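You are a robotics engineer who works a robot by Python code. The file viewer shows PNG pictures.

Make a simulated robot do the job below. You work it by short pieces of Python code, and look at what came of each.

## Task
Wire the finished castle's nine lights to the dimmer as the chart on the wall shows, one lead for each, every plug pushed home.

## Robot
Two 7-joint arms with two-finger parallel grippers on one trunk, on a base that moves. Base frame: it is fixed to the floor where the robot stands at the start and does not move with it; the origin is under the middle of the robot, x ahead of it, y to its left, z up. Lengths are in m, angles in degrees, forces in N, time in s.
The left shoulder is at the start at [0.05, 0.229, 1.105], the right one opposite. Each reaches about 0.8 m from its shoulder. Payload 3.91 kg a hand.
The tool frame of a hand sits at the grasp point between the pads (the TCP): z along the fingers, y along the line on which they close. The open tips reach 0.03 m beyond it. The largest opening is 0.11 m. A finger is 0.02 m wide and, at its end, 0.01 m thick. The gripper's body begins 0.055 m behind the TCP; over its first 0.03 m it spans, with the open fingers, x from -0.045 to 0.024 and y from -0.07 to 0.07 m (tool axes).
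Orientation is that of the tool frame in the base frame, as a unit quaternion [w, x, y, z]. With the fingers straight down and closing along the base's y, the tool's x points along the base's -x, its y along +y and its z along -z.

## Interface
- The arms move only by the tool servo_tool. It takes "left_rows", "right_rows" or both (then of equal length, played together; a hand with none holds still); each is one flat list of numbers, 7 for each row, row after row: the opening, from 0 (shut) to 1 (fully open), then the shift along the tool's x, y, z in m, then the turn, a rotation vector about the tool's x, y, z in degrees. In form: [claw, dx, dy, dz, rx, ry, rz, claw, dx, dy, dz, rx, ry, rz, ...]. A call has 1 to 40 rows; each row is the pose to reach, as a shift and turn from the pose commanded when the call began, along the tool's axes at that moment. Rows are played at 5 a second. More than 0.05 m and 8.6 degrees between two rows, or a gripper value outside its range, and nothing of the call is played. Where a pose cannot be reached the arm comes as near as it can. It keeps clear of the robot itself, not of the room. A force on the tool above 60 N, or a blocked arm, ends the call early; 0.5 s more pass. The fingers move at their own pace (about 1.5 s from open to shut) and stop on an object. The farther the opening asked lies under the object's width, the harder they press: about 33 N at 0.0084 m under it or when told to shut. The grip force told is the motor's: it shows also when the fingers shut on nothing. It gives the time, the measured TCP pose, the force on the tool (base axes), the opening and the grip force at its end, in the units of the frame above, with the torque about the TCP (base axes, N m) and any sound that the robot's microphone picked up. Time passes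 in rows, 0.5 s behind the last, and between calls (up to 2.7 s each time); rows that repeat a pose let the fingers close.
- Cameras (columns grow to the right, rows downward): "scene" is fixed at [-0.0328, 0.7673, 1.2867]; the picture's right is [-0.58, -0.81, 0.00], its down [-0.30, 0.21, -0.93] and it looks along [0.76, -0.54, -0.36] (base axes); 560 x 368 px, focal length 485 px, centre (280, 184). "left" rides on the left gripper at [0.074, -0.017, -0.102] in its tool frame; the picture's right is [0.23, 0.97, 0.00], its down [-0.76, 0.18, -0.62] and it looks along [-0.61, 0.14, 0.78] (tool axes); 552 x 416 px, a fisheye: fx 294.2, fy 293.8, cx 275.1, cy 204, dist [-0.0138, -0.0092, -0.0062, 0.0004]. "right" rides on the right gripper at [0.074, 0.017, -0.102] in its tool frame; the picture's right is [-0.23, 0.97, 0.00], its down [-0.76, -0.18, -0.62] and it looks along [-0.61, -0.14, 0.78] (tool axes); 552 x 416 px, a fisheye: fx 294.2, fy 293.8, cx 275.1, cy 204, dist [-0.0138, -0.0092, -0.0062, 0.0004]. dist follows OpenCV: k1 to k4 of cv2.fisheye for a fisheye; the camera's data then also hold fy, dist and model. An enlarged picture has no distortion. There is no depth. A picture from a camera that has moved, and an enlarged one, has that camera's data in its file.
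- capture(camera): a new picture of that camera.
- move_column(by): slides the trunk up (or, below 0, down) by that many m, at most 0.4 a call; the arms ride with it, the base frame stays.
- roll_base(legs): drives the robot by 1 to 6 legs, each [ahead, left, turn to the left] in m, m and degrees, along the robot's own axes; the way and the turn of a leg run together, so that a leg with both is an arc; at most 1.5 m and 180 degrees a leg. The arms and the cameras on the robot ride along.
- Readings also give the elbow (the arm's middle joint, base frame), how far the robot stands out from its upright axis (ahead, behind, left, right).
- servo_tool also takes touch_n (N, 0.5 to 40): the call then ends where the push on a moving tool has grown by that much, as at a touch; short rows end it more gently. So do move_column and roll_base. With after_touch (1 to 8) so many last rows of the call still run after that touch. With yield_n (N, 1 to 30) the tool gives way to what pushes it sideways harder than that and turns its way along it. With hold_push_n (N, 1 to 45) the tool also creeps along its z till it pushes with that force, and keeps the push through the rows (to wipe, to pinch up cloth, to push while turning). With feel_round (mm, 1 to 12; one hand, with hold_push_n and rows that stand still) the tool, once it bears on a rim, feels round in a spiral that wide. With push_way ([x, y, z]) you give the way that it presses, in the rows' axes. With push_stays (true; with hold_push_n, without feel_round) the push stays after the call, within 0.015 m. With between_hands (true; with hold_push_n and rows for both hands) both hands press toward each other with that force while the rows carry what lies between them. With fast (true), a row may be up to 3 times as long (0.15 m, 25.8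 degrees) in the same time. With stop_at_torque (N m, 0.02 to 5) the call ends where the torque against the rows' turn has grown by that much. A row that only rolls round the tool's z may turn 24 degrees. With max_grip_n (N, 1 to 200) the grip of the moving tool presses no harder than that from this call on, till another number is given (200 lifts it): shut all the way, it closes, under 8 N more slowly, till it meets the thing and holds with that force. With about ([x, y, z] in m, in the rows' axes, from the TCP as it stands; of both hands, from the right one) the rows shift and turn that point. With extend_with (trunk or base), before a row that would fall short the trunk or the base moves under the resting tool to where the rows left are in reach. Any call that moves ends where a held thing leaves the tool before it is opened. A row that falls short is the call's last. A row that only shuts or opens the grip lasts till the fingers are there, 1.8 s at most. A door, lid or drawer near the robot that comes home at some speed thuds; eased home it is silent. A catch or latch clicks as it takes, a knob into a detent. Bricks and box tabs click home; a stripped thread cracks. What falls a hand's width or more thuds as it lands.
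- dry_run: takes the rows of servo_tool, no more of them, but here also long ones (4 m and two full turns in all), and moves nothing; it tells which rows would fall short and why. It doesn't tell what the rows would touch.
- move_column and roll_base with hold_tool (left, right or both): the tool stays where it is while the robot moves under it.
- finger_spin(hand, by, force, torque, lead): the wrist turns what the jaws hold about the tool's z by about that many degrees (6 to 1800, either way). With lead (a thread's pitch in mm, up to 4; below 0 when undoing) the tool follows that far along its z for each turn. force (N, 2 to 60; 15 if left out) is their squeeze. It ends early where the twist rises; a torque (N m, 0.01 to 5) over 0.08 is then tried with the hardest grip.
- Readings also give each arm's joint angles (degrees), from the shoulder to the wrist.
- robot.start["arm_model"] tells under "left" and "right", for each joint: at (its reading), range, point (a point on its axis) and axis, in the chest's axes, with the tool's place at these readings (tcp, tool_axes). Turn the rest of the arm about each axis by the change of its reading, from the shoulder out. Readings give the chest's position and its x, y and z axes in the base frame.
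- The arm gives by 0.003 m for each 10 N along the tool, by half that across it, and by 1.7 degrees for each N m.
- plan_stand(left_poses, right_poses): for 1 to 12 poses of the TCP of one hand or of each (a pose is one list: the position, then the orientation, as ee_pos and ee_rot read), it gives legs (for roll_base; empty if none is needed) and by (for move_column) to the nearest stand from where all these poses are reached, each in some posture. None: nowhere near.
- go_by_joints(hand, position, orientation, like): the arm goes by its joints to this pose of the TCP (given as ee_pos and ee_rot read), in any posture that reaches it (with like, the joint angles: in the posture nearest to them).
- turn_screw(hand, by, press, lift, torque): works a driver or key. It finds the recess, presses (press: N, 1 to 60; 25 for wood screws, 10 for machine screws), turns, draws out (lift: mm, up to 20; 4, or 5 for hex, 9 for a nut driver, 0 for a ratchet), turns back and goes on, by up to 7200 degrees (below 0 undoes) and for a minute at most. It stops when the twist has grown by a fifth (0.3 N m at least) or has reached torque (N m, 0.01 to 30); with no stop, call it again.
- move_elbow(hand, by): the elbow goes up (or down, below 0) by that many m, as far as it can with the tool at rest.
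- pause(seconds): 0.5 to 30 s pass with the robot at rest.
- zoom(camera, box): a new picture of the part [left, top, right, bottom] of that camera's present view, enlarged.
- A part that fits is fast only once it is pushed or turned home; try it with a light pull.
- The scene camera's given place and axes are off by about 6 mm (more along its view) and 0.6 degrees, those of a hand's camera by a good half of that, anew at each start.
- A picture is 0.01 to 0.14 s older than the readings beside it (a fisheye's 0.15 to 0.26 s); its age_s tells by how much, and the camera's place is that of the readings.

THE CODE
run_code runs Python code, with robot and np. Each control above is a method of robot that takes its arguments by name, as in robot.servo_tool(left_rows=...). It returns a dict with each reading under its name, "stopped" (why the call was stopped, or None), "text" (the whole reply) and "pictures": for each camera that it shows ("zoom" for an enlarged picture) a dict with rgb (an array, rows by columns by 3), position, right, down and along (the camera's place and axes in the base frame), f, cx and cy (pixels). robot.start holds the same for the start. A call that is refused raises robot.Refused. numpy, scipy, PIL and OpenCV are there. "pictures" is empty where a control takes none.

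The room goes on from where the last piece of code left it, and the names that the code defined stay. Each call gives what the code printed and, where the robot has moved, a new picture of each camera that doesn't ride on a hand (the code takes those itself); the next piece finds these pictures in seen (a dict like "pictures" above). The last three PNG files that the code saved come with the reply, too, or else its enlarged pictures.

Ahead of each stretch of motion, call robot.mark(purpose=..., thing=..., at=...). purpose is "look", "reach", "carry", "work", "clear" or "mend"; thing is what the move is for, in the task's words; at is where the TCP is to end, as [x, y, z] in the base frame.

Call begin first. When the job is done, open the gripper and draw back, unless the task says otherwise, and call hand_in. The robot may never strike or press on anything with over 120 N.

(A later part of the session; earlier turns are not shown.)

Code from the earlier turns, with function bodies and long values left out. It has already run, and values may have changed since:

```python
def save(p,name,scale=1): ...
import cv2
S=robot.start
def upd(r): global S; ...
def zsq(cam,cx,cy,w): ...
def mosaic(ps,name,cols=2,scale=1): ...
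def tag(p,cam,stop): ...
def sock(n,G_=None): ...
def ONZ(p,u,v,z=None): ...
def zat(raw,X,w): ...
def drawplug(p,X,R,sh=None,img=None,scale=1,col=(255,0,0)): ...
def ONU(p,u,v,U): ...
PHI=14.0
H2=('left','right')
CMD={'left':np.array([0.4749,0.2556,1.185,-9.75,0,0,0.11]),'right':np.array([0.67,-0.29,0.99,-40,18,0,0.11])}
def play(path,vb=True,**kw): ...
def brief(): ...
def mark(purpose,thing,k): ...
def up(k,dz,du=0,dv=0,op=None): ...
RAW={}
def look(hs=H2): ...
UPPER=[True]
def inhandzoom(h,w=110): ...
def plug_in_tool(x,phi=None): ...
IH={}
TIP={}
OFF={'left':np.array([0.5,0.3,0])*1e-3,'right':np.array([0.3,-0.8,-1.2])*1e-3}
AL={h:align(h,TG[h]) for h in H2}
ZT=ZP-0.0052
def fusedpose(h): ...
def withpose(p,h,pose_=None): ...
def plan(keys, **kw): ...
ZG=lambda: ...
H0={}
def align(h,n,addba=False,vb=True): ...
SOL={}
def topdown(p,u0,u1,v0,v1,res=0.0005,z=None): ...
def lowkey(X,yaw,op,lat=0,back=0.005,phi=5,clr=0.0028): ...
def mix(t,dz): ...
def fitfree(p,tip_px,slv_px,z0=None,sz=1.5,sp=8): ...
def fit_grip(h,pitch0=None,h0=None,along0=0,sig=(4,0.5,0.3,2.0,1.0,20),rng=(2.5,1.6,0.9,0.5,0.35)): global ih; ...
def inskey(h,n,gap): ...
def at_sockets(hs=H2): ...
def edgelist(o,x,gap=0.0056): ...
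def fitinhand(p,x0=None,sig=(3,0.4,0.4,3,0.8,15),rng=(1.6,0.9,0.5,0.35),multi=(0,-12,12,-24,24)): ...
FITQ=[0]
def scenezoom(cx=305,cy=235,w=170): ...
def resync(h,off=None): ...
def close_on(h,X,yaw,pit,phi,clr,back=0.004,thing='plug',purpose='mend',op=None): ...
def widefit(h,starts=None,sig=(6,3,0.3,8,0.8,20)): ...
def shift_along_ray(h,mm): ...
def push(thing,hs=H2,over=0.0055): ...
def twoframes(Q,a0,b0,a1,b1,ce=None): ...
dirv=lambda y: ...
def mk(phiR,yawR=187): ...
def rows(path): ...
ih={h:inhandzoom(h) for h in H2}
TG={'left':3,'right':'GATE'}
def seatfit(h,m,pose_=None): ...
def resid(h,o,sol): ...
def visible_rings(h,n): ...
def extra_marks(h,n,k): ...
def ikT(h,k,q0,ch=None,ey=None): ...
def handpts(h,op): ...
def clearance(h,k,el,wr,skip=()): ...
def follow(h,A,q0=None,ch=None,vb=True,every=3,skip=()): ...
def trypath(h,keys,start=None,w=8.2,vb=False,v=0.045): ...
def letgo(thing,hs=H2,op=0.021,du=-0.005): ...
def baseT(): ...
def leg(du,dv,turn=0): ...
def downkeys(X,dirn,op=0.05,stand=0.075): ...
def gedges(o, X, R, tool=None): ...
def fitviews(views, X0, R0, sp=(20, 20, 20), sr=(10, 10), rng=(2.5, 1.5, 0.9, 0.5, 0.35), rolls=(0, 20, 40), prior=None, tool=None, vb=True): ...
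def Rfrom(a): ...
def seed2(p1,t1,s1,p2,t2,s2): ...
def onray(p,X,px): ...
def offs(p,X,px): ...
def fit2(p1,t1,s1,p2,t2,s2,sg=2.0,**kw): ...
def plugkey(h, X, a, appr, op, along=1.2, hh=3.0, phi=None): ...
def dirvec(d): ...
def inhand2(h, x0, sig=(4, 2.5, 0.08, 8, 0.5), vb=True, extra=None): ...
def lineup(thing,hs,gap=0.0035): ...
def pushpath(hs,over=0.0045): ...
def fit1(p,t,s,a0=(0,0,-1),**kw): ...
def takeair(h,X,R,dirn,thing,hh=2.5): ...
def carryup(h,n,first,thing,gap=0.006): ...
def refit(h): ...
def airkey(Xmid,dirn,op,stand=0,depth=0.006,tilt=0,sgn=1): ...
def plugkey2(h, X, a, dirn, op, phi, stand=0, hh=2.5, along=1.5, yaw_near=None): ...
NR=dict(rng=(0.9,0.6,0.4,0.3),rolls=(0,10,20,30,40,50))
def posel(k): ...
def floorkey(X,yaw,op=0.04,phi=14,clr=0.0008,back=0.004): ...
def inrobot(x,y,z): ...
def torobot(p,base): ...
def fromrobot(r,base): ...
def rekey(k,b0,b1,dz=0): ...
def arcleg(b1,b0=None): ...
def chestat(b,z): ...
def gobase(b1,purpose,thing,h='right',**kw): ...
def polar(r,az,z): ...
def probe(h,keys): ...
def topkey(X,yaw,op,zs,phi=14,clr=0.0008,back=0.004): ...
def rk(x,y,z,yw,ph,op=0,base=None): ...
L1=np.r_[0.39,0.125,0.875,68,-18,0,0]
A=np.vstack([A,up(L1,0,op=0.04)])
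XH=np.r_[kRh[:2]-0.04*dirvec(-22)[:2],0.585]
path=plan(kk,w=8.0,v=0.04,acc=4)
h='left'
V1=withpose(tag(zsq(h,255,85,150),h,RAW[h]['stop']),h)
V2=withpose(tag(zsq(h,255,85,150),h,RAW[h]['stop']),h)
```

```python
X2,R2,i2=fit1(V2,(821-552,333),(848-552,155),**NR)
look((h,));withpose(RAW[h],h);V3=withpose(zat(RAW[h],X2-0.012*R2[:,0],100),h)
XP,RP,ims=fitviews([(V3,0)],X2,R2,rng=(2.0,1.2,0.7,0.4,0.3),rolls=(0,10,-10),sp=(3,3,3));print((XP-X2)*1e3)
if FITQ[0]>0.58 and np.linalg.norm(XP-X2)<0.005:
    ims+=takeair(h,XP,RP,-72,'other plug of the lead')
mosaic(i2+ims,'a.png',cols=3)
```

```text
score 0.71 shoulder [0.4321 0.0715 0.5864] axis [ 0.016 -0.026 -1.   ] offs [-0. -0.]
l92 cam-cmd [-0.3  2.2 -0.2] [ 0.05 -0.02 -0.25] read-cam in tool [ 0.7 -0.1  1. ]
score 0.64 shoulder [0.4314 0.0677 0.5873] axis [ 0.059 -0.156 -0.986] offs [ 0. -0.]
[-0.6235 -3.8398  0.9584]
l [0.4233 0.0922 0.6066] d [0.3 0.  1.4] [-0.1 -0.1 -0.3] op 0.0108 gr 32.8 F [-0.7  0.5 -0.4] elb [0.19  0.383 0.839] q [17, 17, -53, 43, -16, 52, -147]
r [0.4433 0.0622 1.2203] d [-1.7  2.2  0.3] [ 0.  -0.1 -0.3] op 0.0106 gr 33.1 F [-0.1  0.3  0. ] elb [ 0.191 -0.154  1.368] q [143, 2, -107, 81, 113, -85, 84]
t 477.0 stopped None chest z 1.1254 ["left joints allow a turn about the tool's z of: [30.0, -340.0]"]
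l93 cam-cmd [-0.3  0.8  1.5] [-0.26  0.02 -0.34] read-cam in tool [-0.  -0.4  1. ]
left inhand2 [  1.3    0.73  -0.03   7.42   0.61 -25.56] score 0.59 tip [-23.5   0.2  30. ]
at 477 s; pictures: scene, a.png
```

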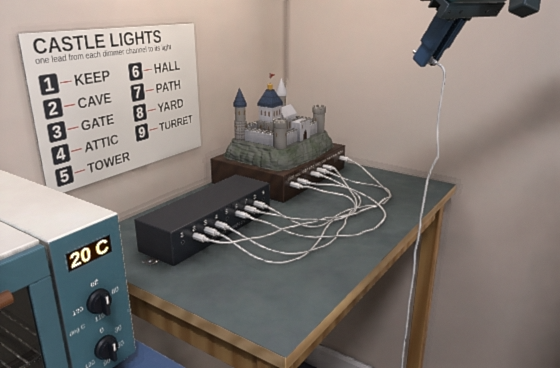

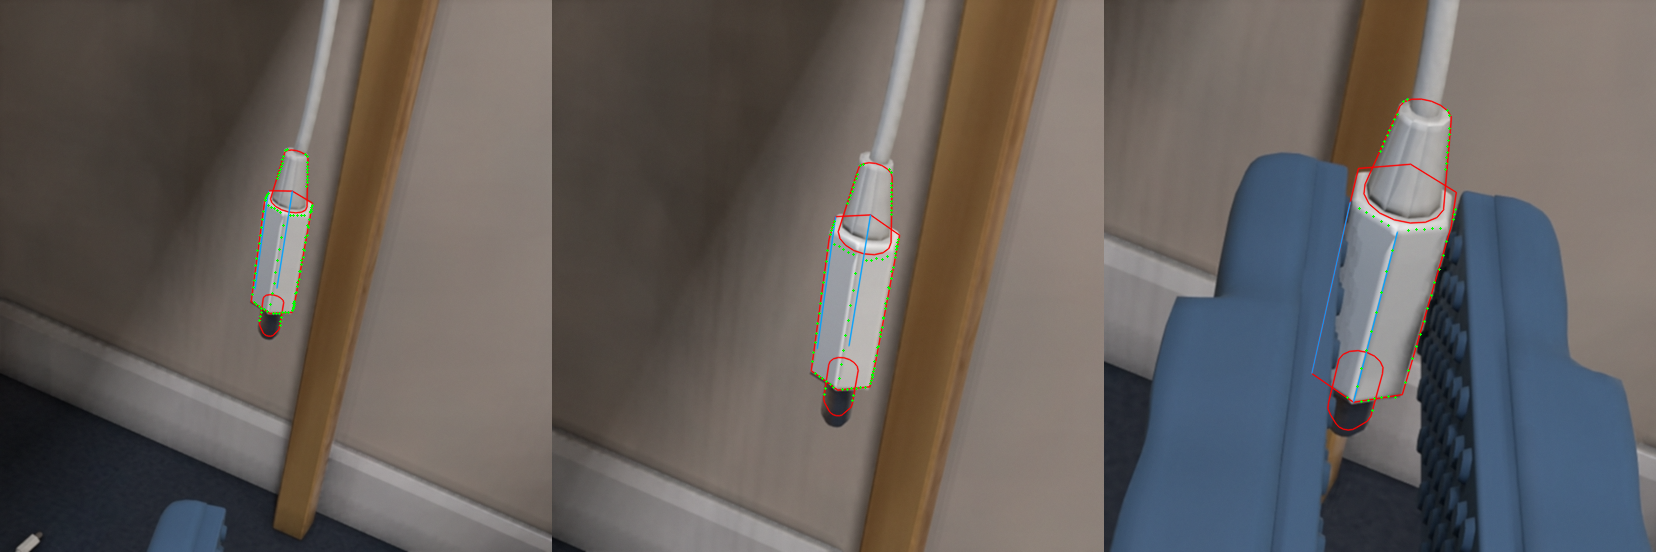

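```python
STAND=np.array([0.25,0.105,-9.5])
def tohigh(thing,kl_mid,kr_mid):
    du=STAND[0]-baseT()[0];hv={}
    for a,s in (('left',1),('right',-1)):
        p_=inskey(a,TG[a],0.006);hv[a]=np.r_[0.675-du,p_[1]-s*0.005,1.065,s*12,p_[4],0,0]
    path=plan({'left':kl_mid+[hv['left']],'right':kr_mid+[hv['right']]},w=8.2,v=0.045)
    for a in H2: follow(a,path[a],vb=False)
    print('max gap',np.linalg.norm(path['left'][:,:3]-path['right'][:,:3],axis=1).round(2))
    t=robot.dry_run(**rows(path))['text'];print(t)
    if 'every row' not in t: return False
    mark('carry',thing,hv['right']);play(path);return True
def tosockets(thing):
    kk={}
    for a,s in (('left',1),('right',-1)):
        p_=inskey(a,TG[a],0.006);kk[a]=[np.r_[0.715,p_[1],0.98,s*6,p_[4],0,0],np.r_[p_[:3]+[-0.022,0,0.028],s*1.0,p_[4],0,0],p_]
    path=plan(kk,w=8.2,v=0.04,hold=1)
    for a in H2: follow(a,path[a],vb=False,skip=('boxes',))
    t=robot.dry_run(**rows(path))['text'];print(t)
    if 'every row' not in t: return False
    mark('carry',thing,kk['right'][-1]);play(path);refit2();return True
def refit2(hs=H2):
    look(hs)
    for a in hs:
        ih[a]=inhandzoom(a);x,tip,ims=inhand2(a,np.r_[IH[a][:2],0,IH[a][3],0],sig=(3,1.5,0.08,4,0.5));IH[a]=x.copy();H0[a]=x[1];AL[a]=align(a,TG[a])
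    mosaic([RAW[a] for a in hs]+[AL[a][2] for a in hs],'a.png')
TG={'left':1,'right':'KEEP'};th='lead from channel 1 to KEEP'
if tohigh(th,[np.r_[0.405,0.15,0.80,80,-40,0,0]],[np.r_[0.43,-0.10,1.16,-17,24,0,0]]):
    gobase(STAND,'carry',th)
    look();mosaic([RAW['left'],RAW['right']],'a.png')
```

```text
worst (np.float64(0.043), 'top', 3, 7)
worst (np.float64(0.079), 'wall', 15, 18)
max gap [0.6  0.58 0.55 0.52 0.5  0.47 0.45 0.43 0.42 0.41 0.4  0.39 0.39 0.39 0.4  0.4  0.41 0.41 0.41]
every row is in reach
l [0.4183 0.1835 1.0658] d [0.8 3.3 0.8] [-0.4  0.   0.2] op 0.0108 gr 33.0 F [0.4 0.7 0.1] elb [0.304 0.463 1.285] q [131, 38, -114, 113, -66, 82, -92]
r [ 0.4174 -0.2301  1.0642] d [-0.1  1.7 -0.8] [0.4 0.1 0.3] op 0.0106 gr 32.8 F [ 0.1  0.2 -0.5] elb [ 0.118 -0.387  1.256] q [132, 52, -121, 107, 103, -78, 50]
t 484.5 stopped None chest z 1.1251 ["left joints allow a turn about the tool's z of: [80.0, -280.0]", "right joints allow a turn about the tool's z of: [120.0, -220.0]"]
l [0.6763 0.1825 1.0645] d [0. 0. 0.] [0. 0. 0.] op 0.0108 gr 33.1 F [-1.1  0.1 -0.8] elb [0.566 0.463 1.284] q [131, 38, -114, 113, -66, 82, -92]
r [ 0.6747 -0.2304  1.0651] d [0. 0. 0.] [0. 0. 0.] op 0.0106 gr 33.0 F [ 0.9  0.1 -0.1] elb [ 0.376 -0.384  1.256] q [132, 52, -121, 106, 103, -78, 50]
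t 486.7 stopped None chest z 1.1253 []
base [ 0.246  0.104 -9.9  ] [0.504, 0.295, 0.472, 0.536]
l94 cam-cmd [-0.7 -0.3  0.9] [ 0.07 -0.02  0.15] read-cam in tool [-0.7  0.1  1. ]
r94 cam-cmd [0.6 0.  0. ] [ 0.02 -0.   -0.1 ] read-cam in tool [ 0.6 -0.1 -0.1]
at 487 s; pictures: scene, a.png
```

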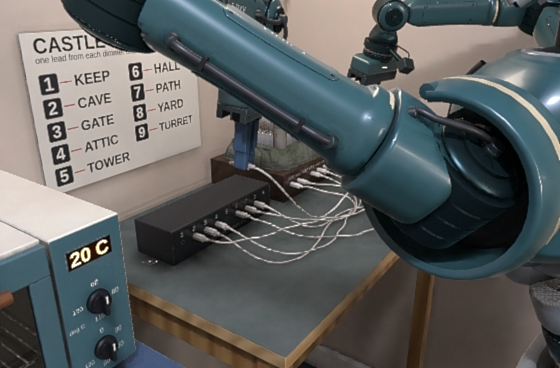

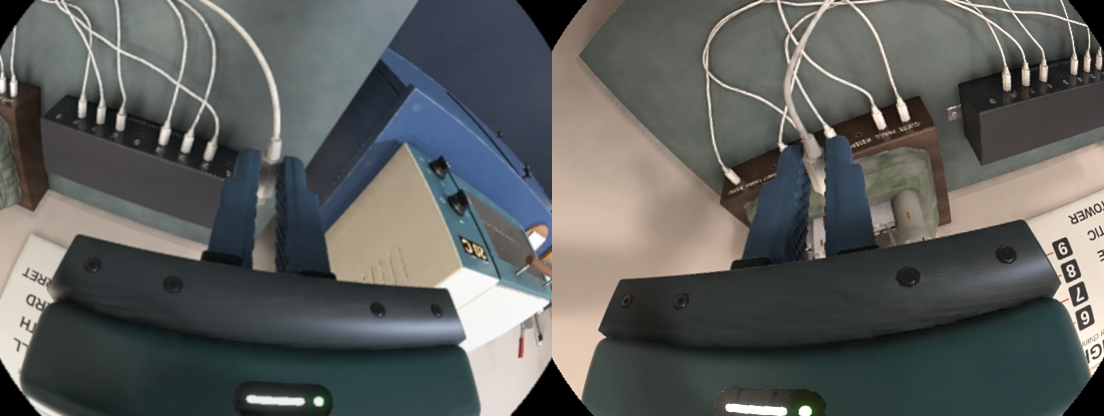

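```python
tosockets(th)
```

```text
worst (np.float64(0.033), 'top', 0, 7)
worst (np.float64(0.03), 'top', 0, 7)
every row is in reach
l [0.7952 0.1869 0.8858] d [ 2.1  1.7 -0.3] [ 0.1 -0.1 -0.1] op 0.0108 gr 32.5 F [ 0.3 -0.3  0.5] elb [0.624 0.42  1.185] q [106, 31, -122, 90, -82, 64, -115]
r [ 0.7885 -0.2366  0.8835] d [0.5 0.3 0.8] [-0.3  0.3  0. ] op 0.0106 gr 32.3 F [ 0.4 -0.3 -0.1] elb [ 0.481 -0.347  1.174] q [104, 38, -123, 80, 98, -55, 31]
t 491.6 stopped None chest z 1.1234 ["left joints allow a turn about the tool's z of: [50.0, -290.0]", "right joints allow a turn about the tool's z of: [140.0, -200.0]"]
l95 cam-cmd [0.7 0.5 0.2] [ 0.1  -0.17  0.04] read-cam in tool [-1.3  1.2  0.7]
r95 cam-cmd [-0.8 -0.3 -0.5] [-0.26  0.06 -0.01] read-cam in tool [-1.6  0.6 -0.9]
left inhand2 [  2.29  -0.22  -0.04   9.33   0.38 -25.28] score 0.73 tip [-24.3   0.1  30.4]
left 1 marks 4 maxres 0.4 tip-socket mm [-3.97  0.88 -1.3 ] axis yaw/pitch [0.3 2. ] inhand [ 2.3 -0.2 -0.1  9.5  0.2 33.5] OFF [ 1.2  0.8 -0.7] vs readings [-0.2 -0.4  0.4]
right inhand2 [  1.85   4.39  -0.02  -1.69   0.06 -17.3 ] score 0.73 tip [-24.3   0.   29.9]
right KEEP marks 4 maxres 0.4 tip-socket mm [-6.02 -0.27  0.73] axis yaw/pitch [-0.1 -0.6] inhand [ 1.8  4.3 -0.  -1.6 -0.  40.6] OFF [-0.1 -0.6 -0.3] vs readings [ 0.1 -0.6 -0. ]
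at 502 s; pictures: scene, a.png
```

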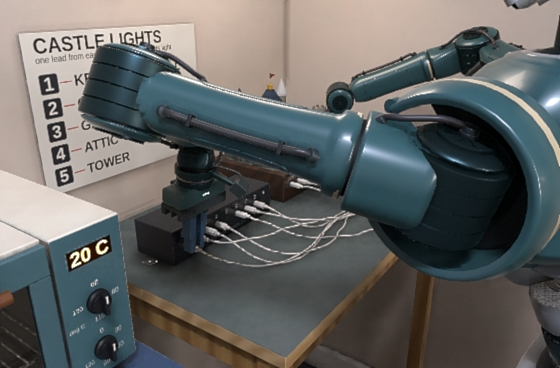

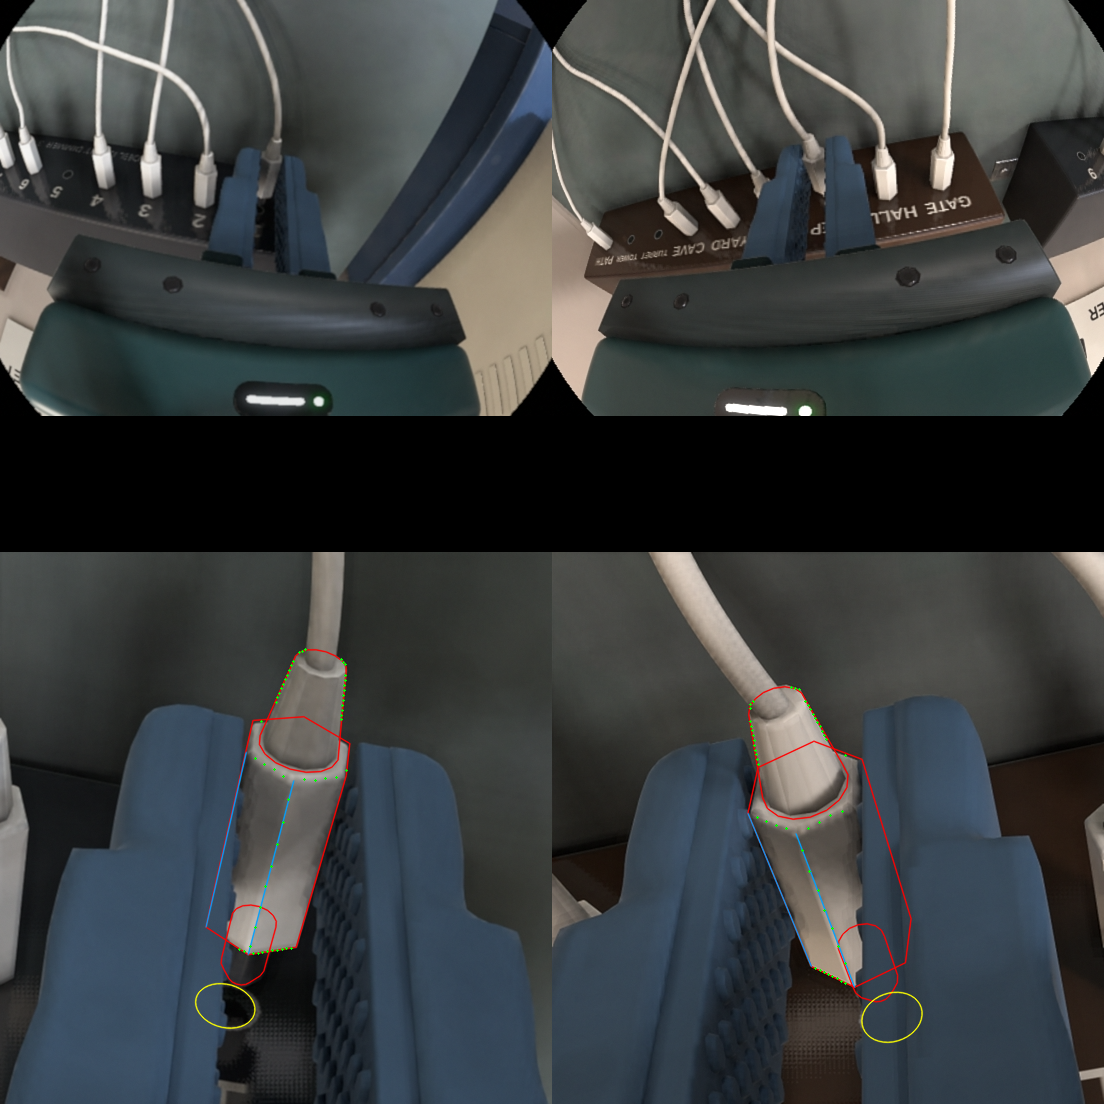

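```python
zs=scenezoom(208,240,60)
img=cv2.resize(zs['rgb'],None,fx=2,fy=2,interpolation=cv2.INTER_CUBIC);UPPER[0]=False
p_,R_=SOL['left'];Xt,Rt=plug_in_tool(IH['left'])
drawplug(zs,p_+R_@Xt,R_@Rt,img=img,scale=2)
for m in (2,3,4): drawplug(zs,sock(m),np.eye(3),img=img,scale=2,col=(0,255,0))
UPPER[0]=True
mosaic([img,cv2.resize(zs['rgb'],None,fx=2,fy=2,interpolation=cv2.INTER_CUBIC)],'a.png',cols=1)
```

```text
at 504 s; pictures: a.png
```

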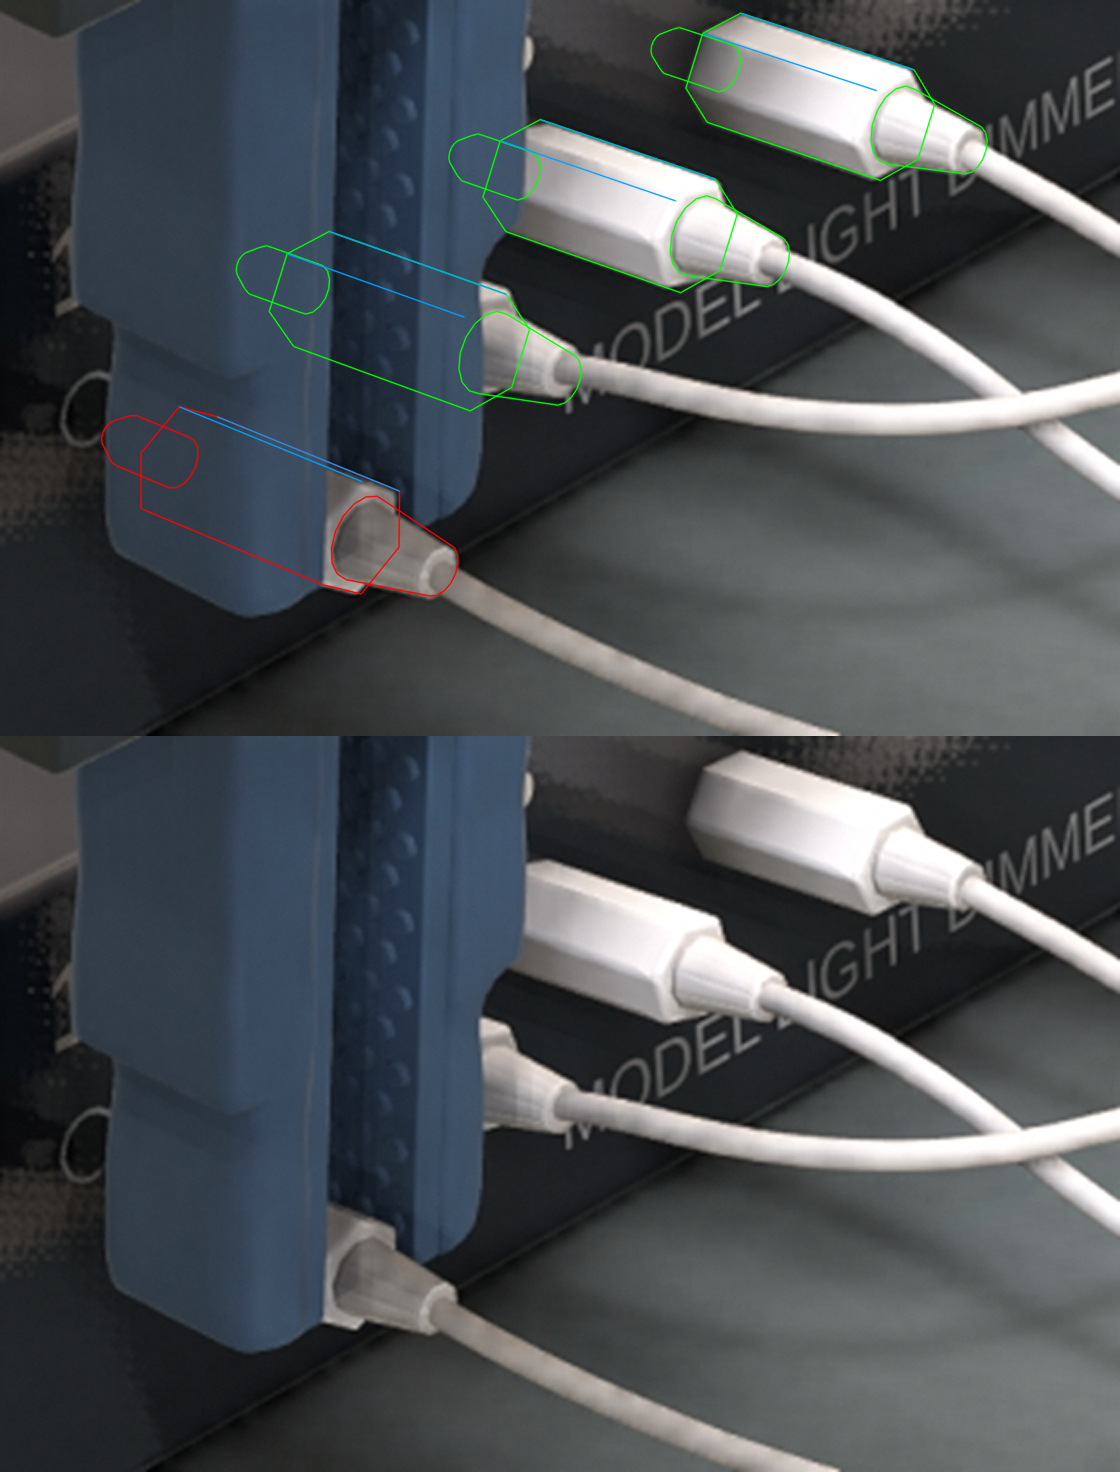

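```python
shift_along_ray('left',-0.2)
push(th,H2,over=0.006)
```

```text
[-3.8306  0.8962 -1.4433]
l [0.8083 0.1854 0.888 ] d [-4.4  1.2 -0.3] [ 0.3 -0.7  0.4] op 0.0108 gr 33.3 F [-8.4  3.5  1. ] elb [0.629 0.411 1.183] q [104, 29, -121, 84, -78, 67, -120]
r [ 0.8034 -0.2361  0.8827] d [-5.7  0.5  0.7] [-0.3 -0.6  0.1] op 0.0106 gr 32.5 F [-12.4  -0.7   1.6] elb [ 0.491 -0.334  1.166] q [102, 35, -122, 74, 100, -56, 27]
t 505.9 stopped None chest z 1.1238 ["left joints allow a turn about the tool's z of: [50.0, -300.0]", "right joints allow a turn about the tool's z of: [150.0, -200.0]", 'heard: snap, snap']
l96 cam-cmd [-2.3  1.5  0.5] [ 0.19 -0.75  0.55] read-cam in tool [ 2.1 -0.3  0.7]
r96 cam-cmd [-5.5 -2.  -1.4] [-0.21 -0.63 -0.06] read-cam in tool [-0.3  2.4 -2.1]
left 1 marks 4 maxres 0.5 tip-socket mm [ 8.97  0.04 -0.16] axis yaw/pitch [ 0.2 -0.3] inhand [ 2.3 -0.2 -0.1  9.2  0.1 32.8] OFF [-4.5  0.7 -0.7] vs readings [-1.1 -0.6  0.2]
left depth mm 8.8
seated HALL skipped 0.42
right KEEP marks 3 maxres 0.3 tip-socket mm [ 9.25  0.12 -0.14] axis yaw/pitch [-0.1 -1.3] inhand [ 1.7  4.4 -0.1 -1.7 -0.  40.7] OFF [-5.5 -0.5 -0.1] vs readings [0.1 0.3 0.6]
right depth mm 9.1
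home
at 514 s; pictures: scene, a.png
```

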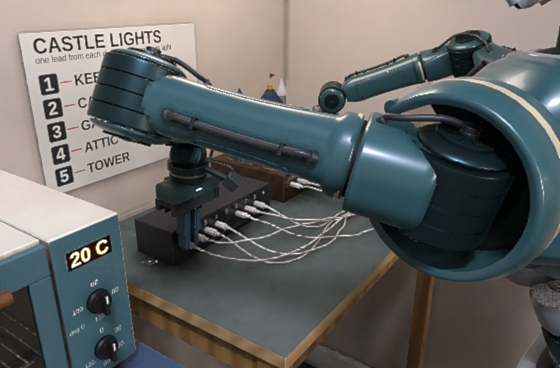

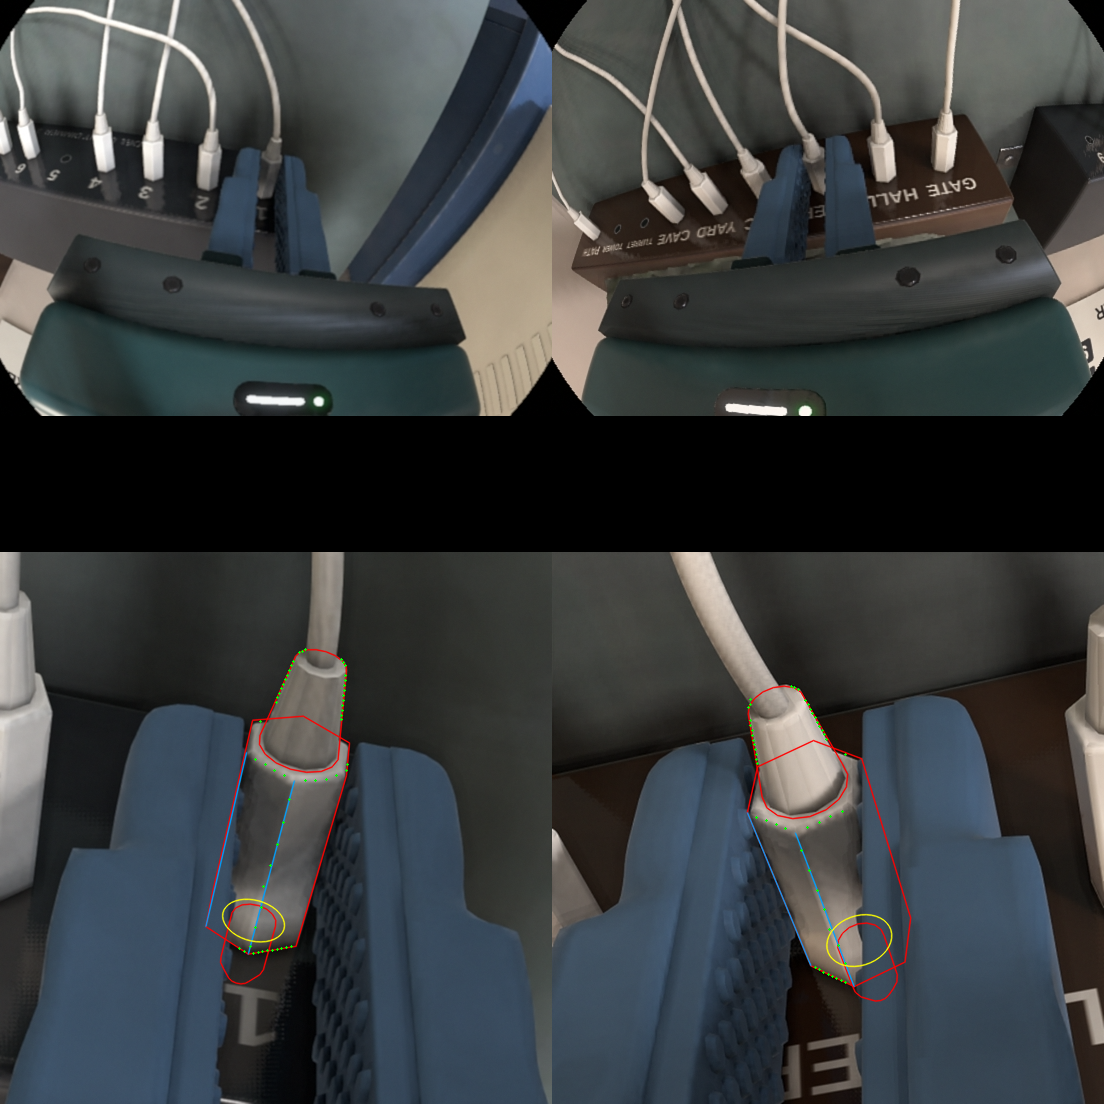

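```python
h='left';k=up(CMD[h],0,du=0.0016)
mark('work',th,k);r=play({h:np.array([k])},touch_n=25)
look((h,));ih[h]=inhandzoom(h);a=align(h,1);d=a[0];print('depth',(d[0]+1.15*d[2])*1e3)
za_=scenezoom(345,310,170);save(za_,'a.png',2)
za2=scenezoom(235,225,120);save(za2,'b.png',2)
```

```text
l [0.8084 0.1855 0.8881] d [-5.9  1.2 -0.2] [ 0.2 -0.8  0.7] op 0.0108 gr 33.6 F [-14.4   4.5   2.2] elb [0.63  0.409 1.179] q [104, 29, -121, 83, -78, 67, -121]
r [ 0.8034 -0.2361  0.8827] d [-5.7  0.5  0.7] [-0.3 -0.6  0.1] op 0.0106 gr 32.9 F [-11.6  -1.2  -0.2] elb [ 0.491 -0.331  1.166] q [101, 35, -122, 74, 100, -56, 27]
t 514.2 stopped None chest z 1.1238 ["left joints allow a turn about the tool's z of: [50.0, -300.0]"]
l97 cam-cmd [-6.1  0.6  1.6] [ 0.16 -0.99  0.67] read-cam in tool [-0.1  0.6  1.8]
left 1 marks 4 maxres 0.3 tip-socket mm [8.68 0.15 0.2 ] axis yaw/pitch [ 0.2 -0.5] inhand [  2.2  -0.2  -0.1   9.1   0.1 -27. ] OFF [-6.3  0.8 -0.3] vs readings [-0.3 -0.1  0. ]
depth 8.905573433540054
at 521 s; pictures: scene, a.png, b.png
```

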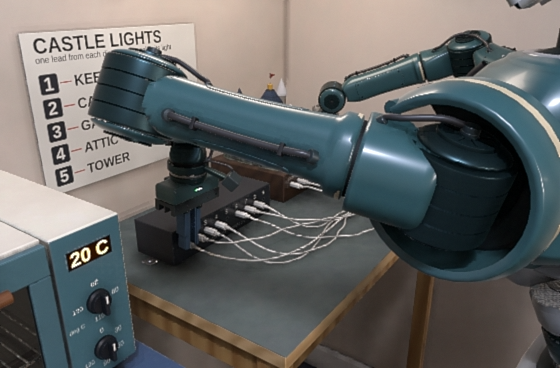

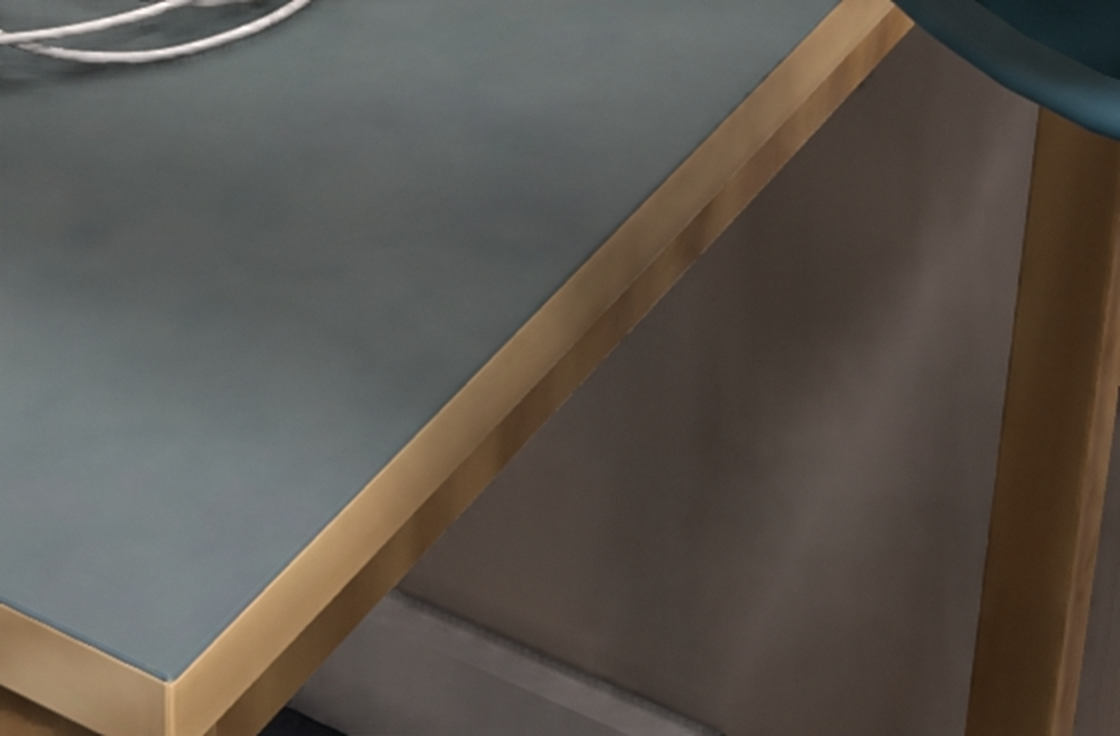

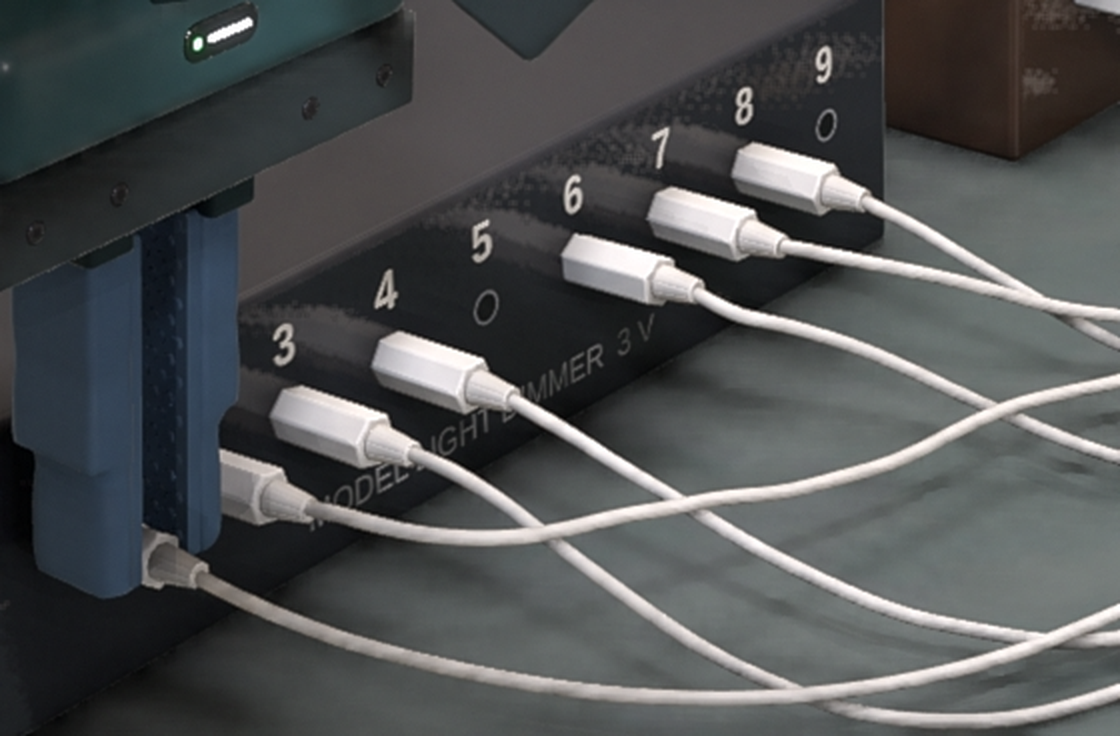

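```python
for U in (0.55,0.56): print(ONU(za_,250,236,U))
print(ONU(za_,238,222,0.53),ONU(za_,230,196,0.53))
letgo(th,H2,du=-0.0058)
kk={'left':[up(CMD['left'],0.032,du=-0.008),np.r_[0.70,0.20,0.98,-5,0,0,0.021]],'right':[up(CMD['right'],0.034,du=-0.008),np.r_[0.68,-0.22,0.95,-5,14,0,0.021]]}
mark('clear',th,kk['right'][-1]);play(plan(kk,w=8,v=0.045))
B1=np.array([0.02,0.10,8.])
gobase(B1,'mend','leads that fell to the floor')
Bc=np.array(baseT())
BG=np.array([0.15,-0.06,58.])
gG=floorkey([0.554,-0.18,0],60);dz_=-S['trunk travel left (down, up)'][0]
side=rekey(up(gG,0.04,op=0.05),BG,Bc,dz_);print(side,torobot(side,Bc),dz_)
kR=[rk(0.36,-0.30,0.72,-2,12,0.05),rk(0.22,-0.36,0.54,0,12,0.05),side]
path=trypath('right',kR);follow('right',path['right'],every=4)
```

```text
[0.55   0.0988 0.7404]
[0.56   0.0788 0.7235]
[0.53   0.1526 0.7913] [0.53   0.1623 0.8123]
released [(0.0209, [0.1, 0.1, -0.6]), (0.0209, [0.6, 0.1, 0.4])] []
l [0.7    0.1999 0.9812] d [ 0.  -0.1  1.2] [ 0.1 -0.1  0. ] op 0.0209 gr 0.2 F [ 0.1 -0.5 -0.2] elb [0.585 0.467 1.234] q [118, 41, -117, 109, -72, 76, -114]
r [ 0.6793 -0.2187  0.9505] d [-0.7  1.3  0.5] [-0.3  0.3 -0.2] op 0.0209 gr 0.1 F [-0.2  0.1  1. ] elb [ 0.404 -0.392  1.207] q [117, 53, -123, 110, 90, -66, 51]
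t 524.0 stopped None chest z 1.126 ["left joints allow a turn about the tool's z of: [60.0, -300.0]", "right joints allow a turn about the tool's z of: [120.0, -220.0]"]
l [0.4195 0.3262 0.9799] d [0. 0. 0.] [0. 0. 0.] op 0.0209 gr 0.0 F [-1.   0.5 -0.1] elb [0.226 0.55  1.237] q [118, 40, -117, 109, -72, 76, -114]
r [ 0.5277 -0.0792  0.9493] d [0. 0. 0.] [0. 0. 0.] op 0.0209 gr 0.0 F [ 0.7  0.2 -0.1] elb [ 0.322 -0.332  1.21 ] q [117, 53, -123, 110, 90, -66, 51]
t 526.0 stopped None chest z 1.1254 []
base [0.025 0.096 8.3  ] [0.507, 0.295, 0.486, 0.537]
[ 0.174  -0.2933  0.4183 10.3    14.      0.      0.05  ] [ 0.0914 -0.4069] 0.346
worst (np.float64(0.026), 'top', 0, 2)
18 every row is in reach
0 [ 0.523 -0.082  0.936 12.167 13.981] [ 116   54 -124  111   89  -65   52] 0.0 0.0 elb [ 0.32 -0.33  1.2 ] wr [ 0.48 -0.09  1.12] clear 0.084 top 5
4 [ 0.465 -0.122  0.797  7.27  12.355] [ 101   59 -133  117   66  -52   68] 0.0 0.0 elb [ 0.31 -0.35  1.15] wr [ 0.42 -0.13  0.98] clear 0.048 top 0
8 [ 0.385 -0.174  0.657  6.655 12.   ] [  76   62 -136  111   34  -39   85] 0.0 0.0 elb [ 0.29 -0.36  1.07] wr [ 0.35 -0.18  0.84] clear 0.103 wall 15
12 [ 0.286 -0.233  0.531  8.428 12.015] [  43   59 -126   93   -1  -29  109] 0.0 0.0 elb [ 0.25 -0.36  0.99] wr [ 0.25 -0.24  0.72] clear 0.105 wall 15
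16 [ 0.184 -0.288  0.427 10.131 13.772] [   9   49 -105   62  -49  -21  145] 0.0 0.0 elb [ 0.16 -0.34  0.91] wr [ 0.14 -0.3   0.61] clear 0.13 wall 15
17 [ 0.174 -0.293  0.418 10.3   14.   ] [   7   47 -104   58  -55  -21  151] 0.0 0.0 elb [ 0.16 -0.33  0.9 ] wr [ 0.13 -0.3   0.6 ] clear 0.136 wall 15
worst (np.float64(0.026), 'top', 0, 2)
at 528 s; pictures: scene
```

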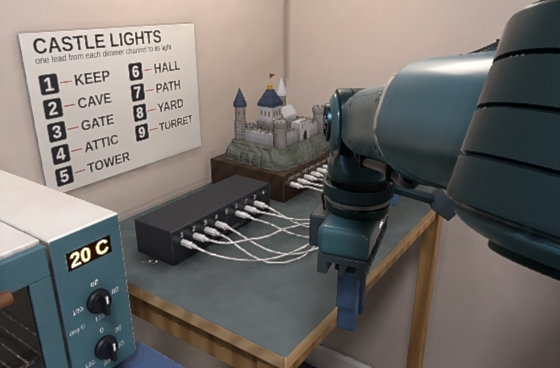

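```python
kR=[np.r_[0.435,-0.13,0.86,10,13,0,0.05],rk(0.32,-0.31,0.68,-2,12,0.05),rk(0.21,-0.37,0.53,0,12,0.05),side]
path=plan({'right':kR},w=8.2,v=0.045);n=len(path['right'])
pl=plan({'left':[rk(0.37,0.17,0.96,10,0,0.04)]},v=0.02)['left'];path['left']=np.vstack([pl]+[pl[-1]]*(n-len(pl)))
follow('right',path['right'],vb=False);t=robot.dry_run(**rows(path))['text'];print(t)
def column(by,purpose,thing,h='right'):
    mark(purpose,thing,up(CMD[h],by));upd(robot.move_column(by=float(by)))
    for a in H2: resync(a)
    brief();print(S['trunk travel left (down, up)'],S['stands out'])
if 'every row' in t:
    mark('mend','leads that fell to the floor',side);play(path)
    column(S['trunk travel left (down, up)'][0],'mend','leads that fell to the floor')
    look()
    for a in H2: withpose(RAW[a],a)
    mosaic([RAW['left'],RAW['right']],'a.png')
```

```text
worst (np.float64(0.07), 'top', 0, 2)
every row is in reach
l [0.3669 0.3189 0.9612] d [0.5 1.1 1.2] [ 0.1  0.1 -0. ] op 0.0396 gr 0.0 F [-0.5 -0.3 -0.4] elb [0.21  0.565 1.235] q [120, 44, -119, 122, -76, 73, -100]
r [ 0.1732 -0.2928  0.4182] d [-0.8  0.5 -0.1] [ 0.1 -0.2  0.1] op 0.0496 gr 0.1 F [ 0.5 -0.7  0.7] elb [ 0.135 -0.337  0.902] q [-1, 48, -89, 58, -55, -17, 141]
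t 535.6 stopped None chest z 1.1252 ["left joints allow a turn about the tool's z of: [70.0, -280.0]", "right joints allow a turn about the tool's z of: [250.0, -340.0]"]
l [0.3673 0.3177 0.6154] d [0. 0. 0.] [0. 0. 0.] op 0.0396 gr 0.1 F [-0.1  0.4 -0.7] elb [0.214 0.563 0.89 ] q [119, 44, -119, 122, -76, 73, -100]
r [ 0.1742 -0.2917  0.0736] d [0. 0. 0.] [0. 0. 0.] op 0.0496 gr 0.0 F [-0.   0.2  0.3] elb [ 0.13  -0.335  0.559] q [0, 47, -89, 57, -56, -17, 143]
t 540.3 stopped None chest z 0.7818 []
[0.0, 0.503] [0.422, 0.295, 0.501, 0.501]
l98 cam-cmd [-0.4  1.   0.7] [-0.05 -0.02  0.06] read-cam in tool [-0.1 -1.1  0.7]
r98 cam-cmd [ 0.9 -0.5 -0.3] [ 0.06  0.02 -0.  ] read-cam in tool [ 0.7  0.7 -0.4]
at 540 s; pictures: scene, a.png
```

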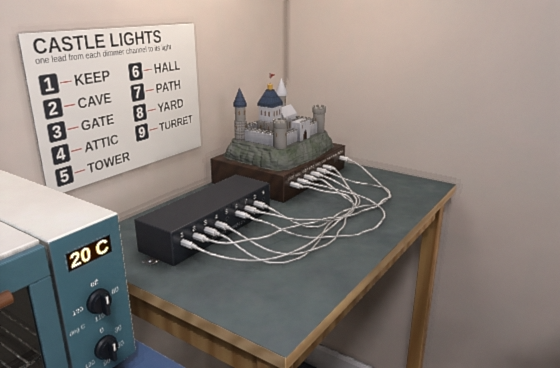

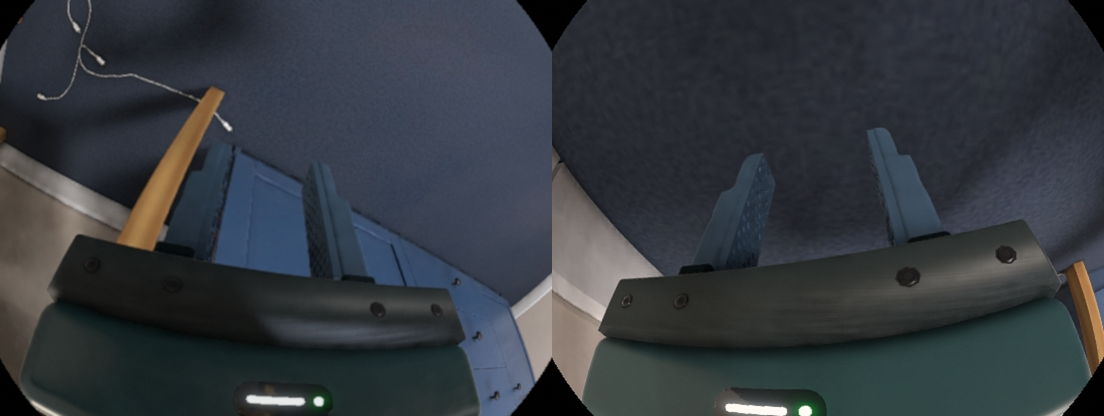

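```python
h='right';c=CMD[h]
res=[probe(h,[up(c,-0.043,du=du,dv=dv)]) for du,dv in ((0,0),(0.012,-0.012),(-0.012,0.012))];print(res)
if all('every' in t for t in res):
    gobase(BG,'mend','lead on the floor')
    Bc=np.array(baseT());look((h,));withpose(RAW[h],h);OFF[h]=fusedpose(h)[0]-CMD[h][:3]
    V1=withpose(zat(RAW[h],np.array([0.548,-0.19,0.005]),130),h);mosaic([RAW[h],V1],'a.png')
```

```text
['every row is in reach', 'every row is in reach', 'every row is in reach']
l [0.2023 0.3497 0.615 ] d [0. 0. 0.] [0. 0. 0.] op 0.0396 gr 0.1 F [0.3 0.1 0.1] elb [-0.086  0.39   0.892] q [119, 44, -119, 122, -76, 73, -100]
r [ 0.5477 -0.1881  0.0725] d [0. 0. 0.] [0. 0. 0.] op 0.0496 gr 0.0 F [ 0.7 -0.1 -0.2] elb [ 0.553 -0.243  0.557] q [0, 47, -89, 57, -57, -16, 143]
t 546.0 stopped None chest z 0.7824 []
base [ 0.149 -0.056 58.9  ] [0.422, 0.295, 0.501, 0.501]
r99 cam-cmd [ 1.2 -0.6 -1. ] [ 0.05 -0.09 -0.03] read-cam in tool [-0.2  1.3 -1. ]
at 546 s; pictures: scene, a.png
```

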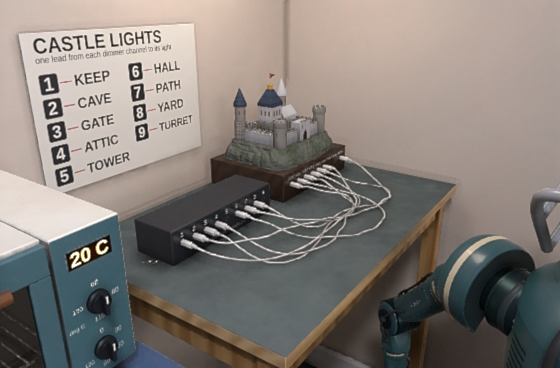

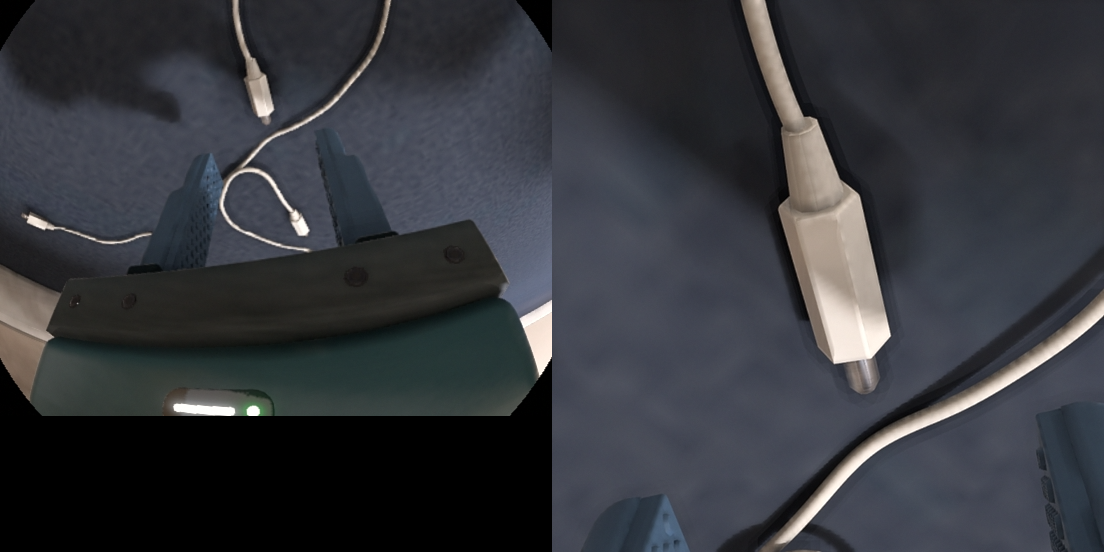

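```python
tp,sp_=(866-552,386),(799-552,125)
a_,b_=ONZ(V1,*tp,0.0052),ONZ(V1,*sp_,0.0052);yG=np.degrees(np.arctan2(*(a_-b_)[1::-1]));print(a_,b_,yG,np.linalg.norm(a_-b_))
XP,RP,ims=fit1(V1,tp,sp_,a0=dirvec(yG),sr=(2,2),**NR)
X3,R3,im3=fitviews([(V1,0)],(a_+b_)/2+0.013*dirvec(yG),Rfrom(dirvec(yG)),sr=(1,1),prior=lambda X,R:np.array([(X[2]-0.012*R[2,0]-0.0052)/0.0002]),**NR)
mosaic(ims+im3,'a.png')
```

```text
[ 0.5544 -0.1764  0.0052] [ 0.5322 -0.2133  0.0052] 58.990965169621134 0.04295248738578931
score 0.7 shoulder [ 0.5503 -0.1837  0.0044] axis [ 0.517  0.856 -0.002] offs [-0. -0.]
score 0.7 shoulder [ 0.55  -0.184  0.005] axis [ 0.518  0.855 -0.014] offs [-0. -0.]
at 546 s; pictures: a.png
```

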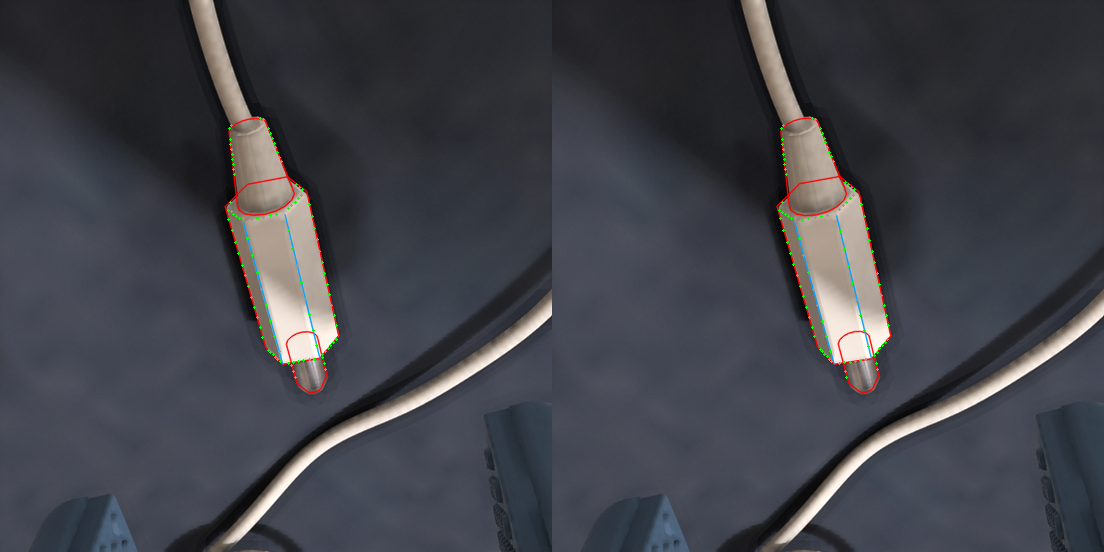

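```python
def takefloor(h,X,yaw,thing,op=0.028,phi=14):
    g=floorkey(X,yaw,op,phi=phi,clr=0.0003,back=0.004);g[:3]-=OFF[h];g[3]+=360*np.round((CMD[h][3]-g[3])/360)
    A=plan({h:[g]},v=0.015,acc=2)[h];A=np.vstack([A,A[-1],up(g,0,op=0)])
    t=robot.dry_run(**rows({h:A}))['text'];print(t)
    if 'every row' not in t: return None
    mark('mend',thing,g);play({h:A});look((h,));ih[h]=inhandzoom(h)
    z=0.6*fusedpose(h)[0][2]+0.4*(CMD[h][2]+OFF[h][2]);h0=(ZG()-ZT-z)*1e3;print('h0 from floor',h0)
    x,tip,ims=inhand2(h,np.array([1.0,h0,0,PHI-phi,0]),sig=(4,0.8,0.08,6,0.5));IH[h]=x.copy();TIP[h]=tip;H0[h]=x[1];return ims
ims=takefloor(h,X3,58.8,'lead on the floor')
mosaic([RAW[h]]+ims,'a.png')
```

```text
every row is in reach
l [0.2025 0.3495 0.6149] d [ 0.2 -0.2 -0.1] [0.  0.1 0.1] op 0.0396 gr 0.1 F [ 0.1 -0.   0.4] elb [-0.082  0.389  0.889] q [119, 44, -119, 122, -76, 73, -100]
r [ 0.5415 -0.2024  0.0334] d [ 3.  -0.8  0.7] [ 0.2 -0.1  0.3] op 0.0107 gr 33.2 F [-0.6 -0.4  0.4] elb [ 0.451 -0.262  0.512] q [-18, 27, -30, 36, -45, 7, 84]
t 552.2 stopped None chest z 0.7822 ["right joints allow a turn about the tool's z of: [170.0, -270.0]"]
r100 cam-cmd [ 1.3 -0.5  0.7] [ 0.25 -0.04  0.2 ] read-cam in tool [-0.6 -1.6  0.1]
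h0 from floor -0.40268005629398584
right inhand2 [ 1.18 -0.89  0.    0.09 -0.17  2.45] score 0.7 tip [-22.5  -0.1  34.2]
at 552 s; pictures: scene, a.png
```

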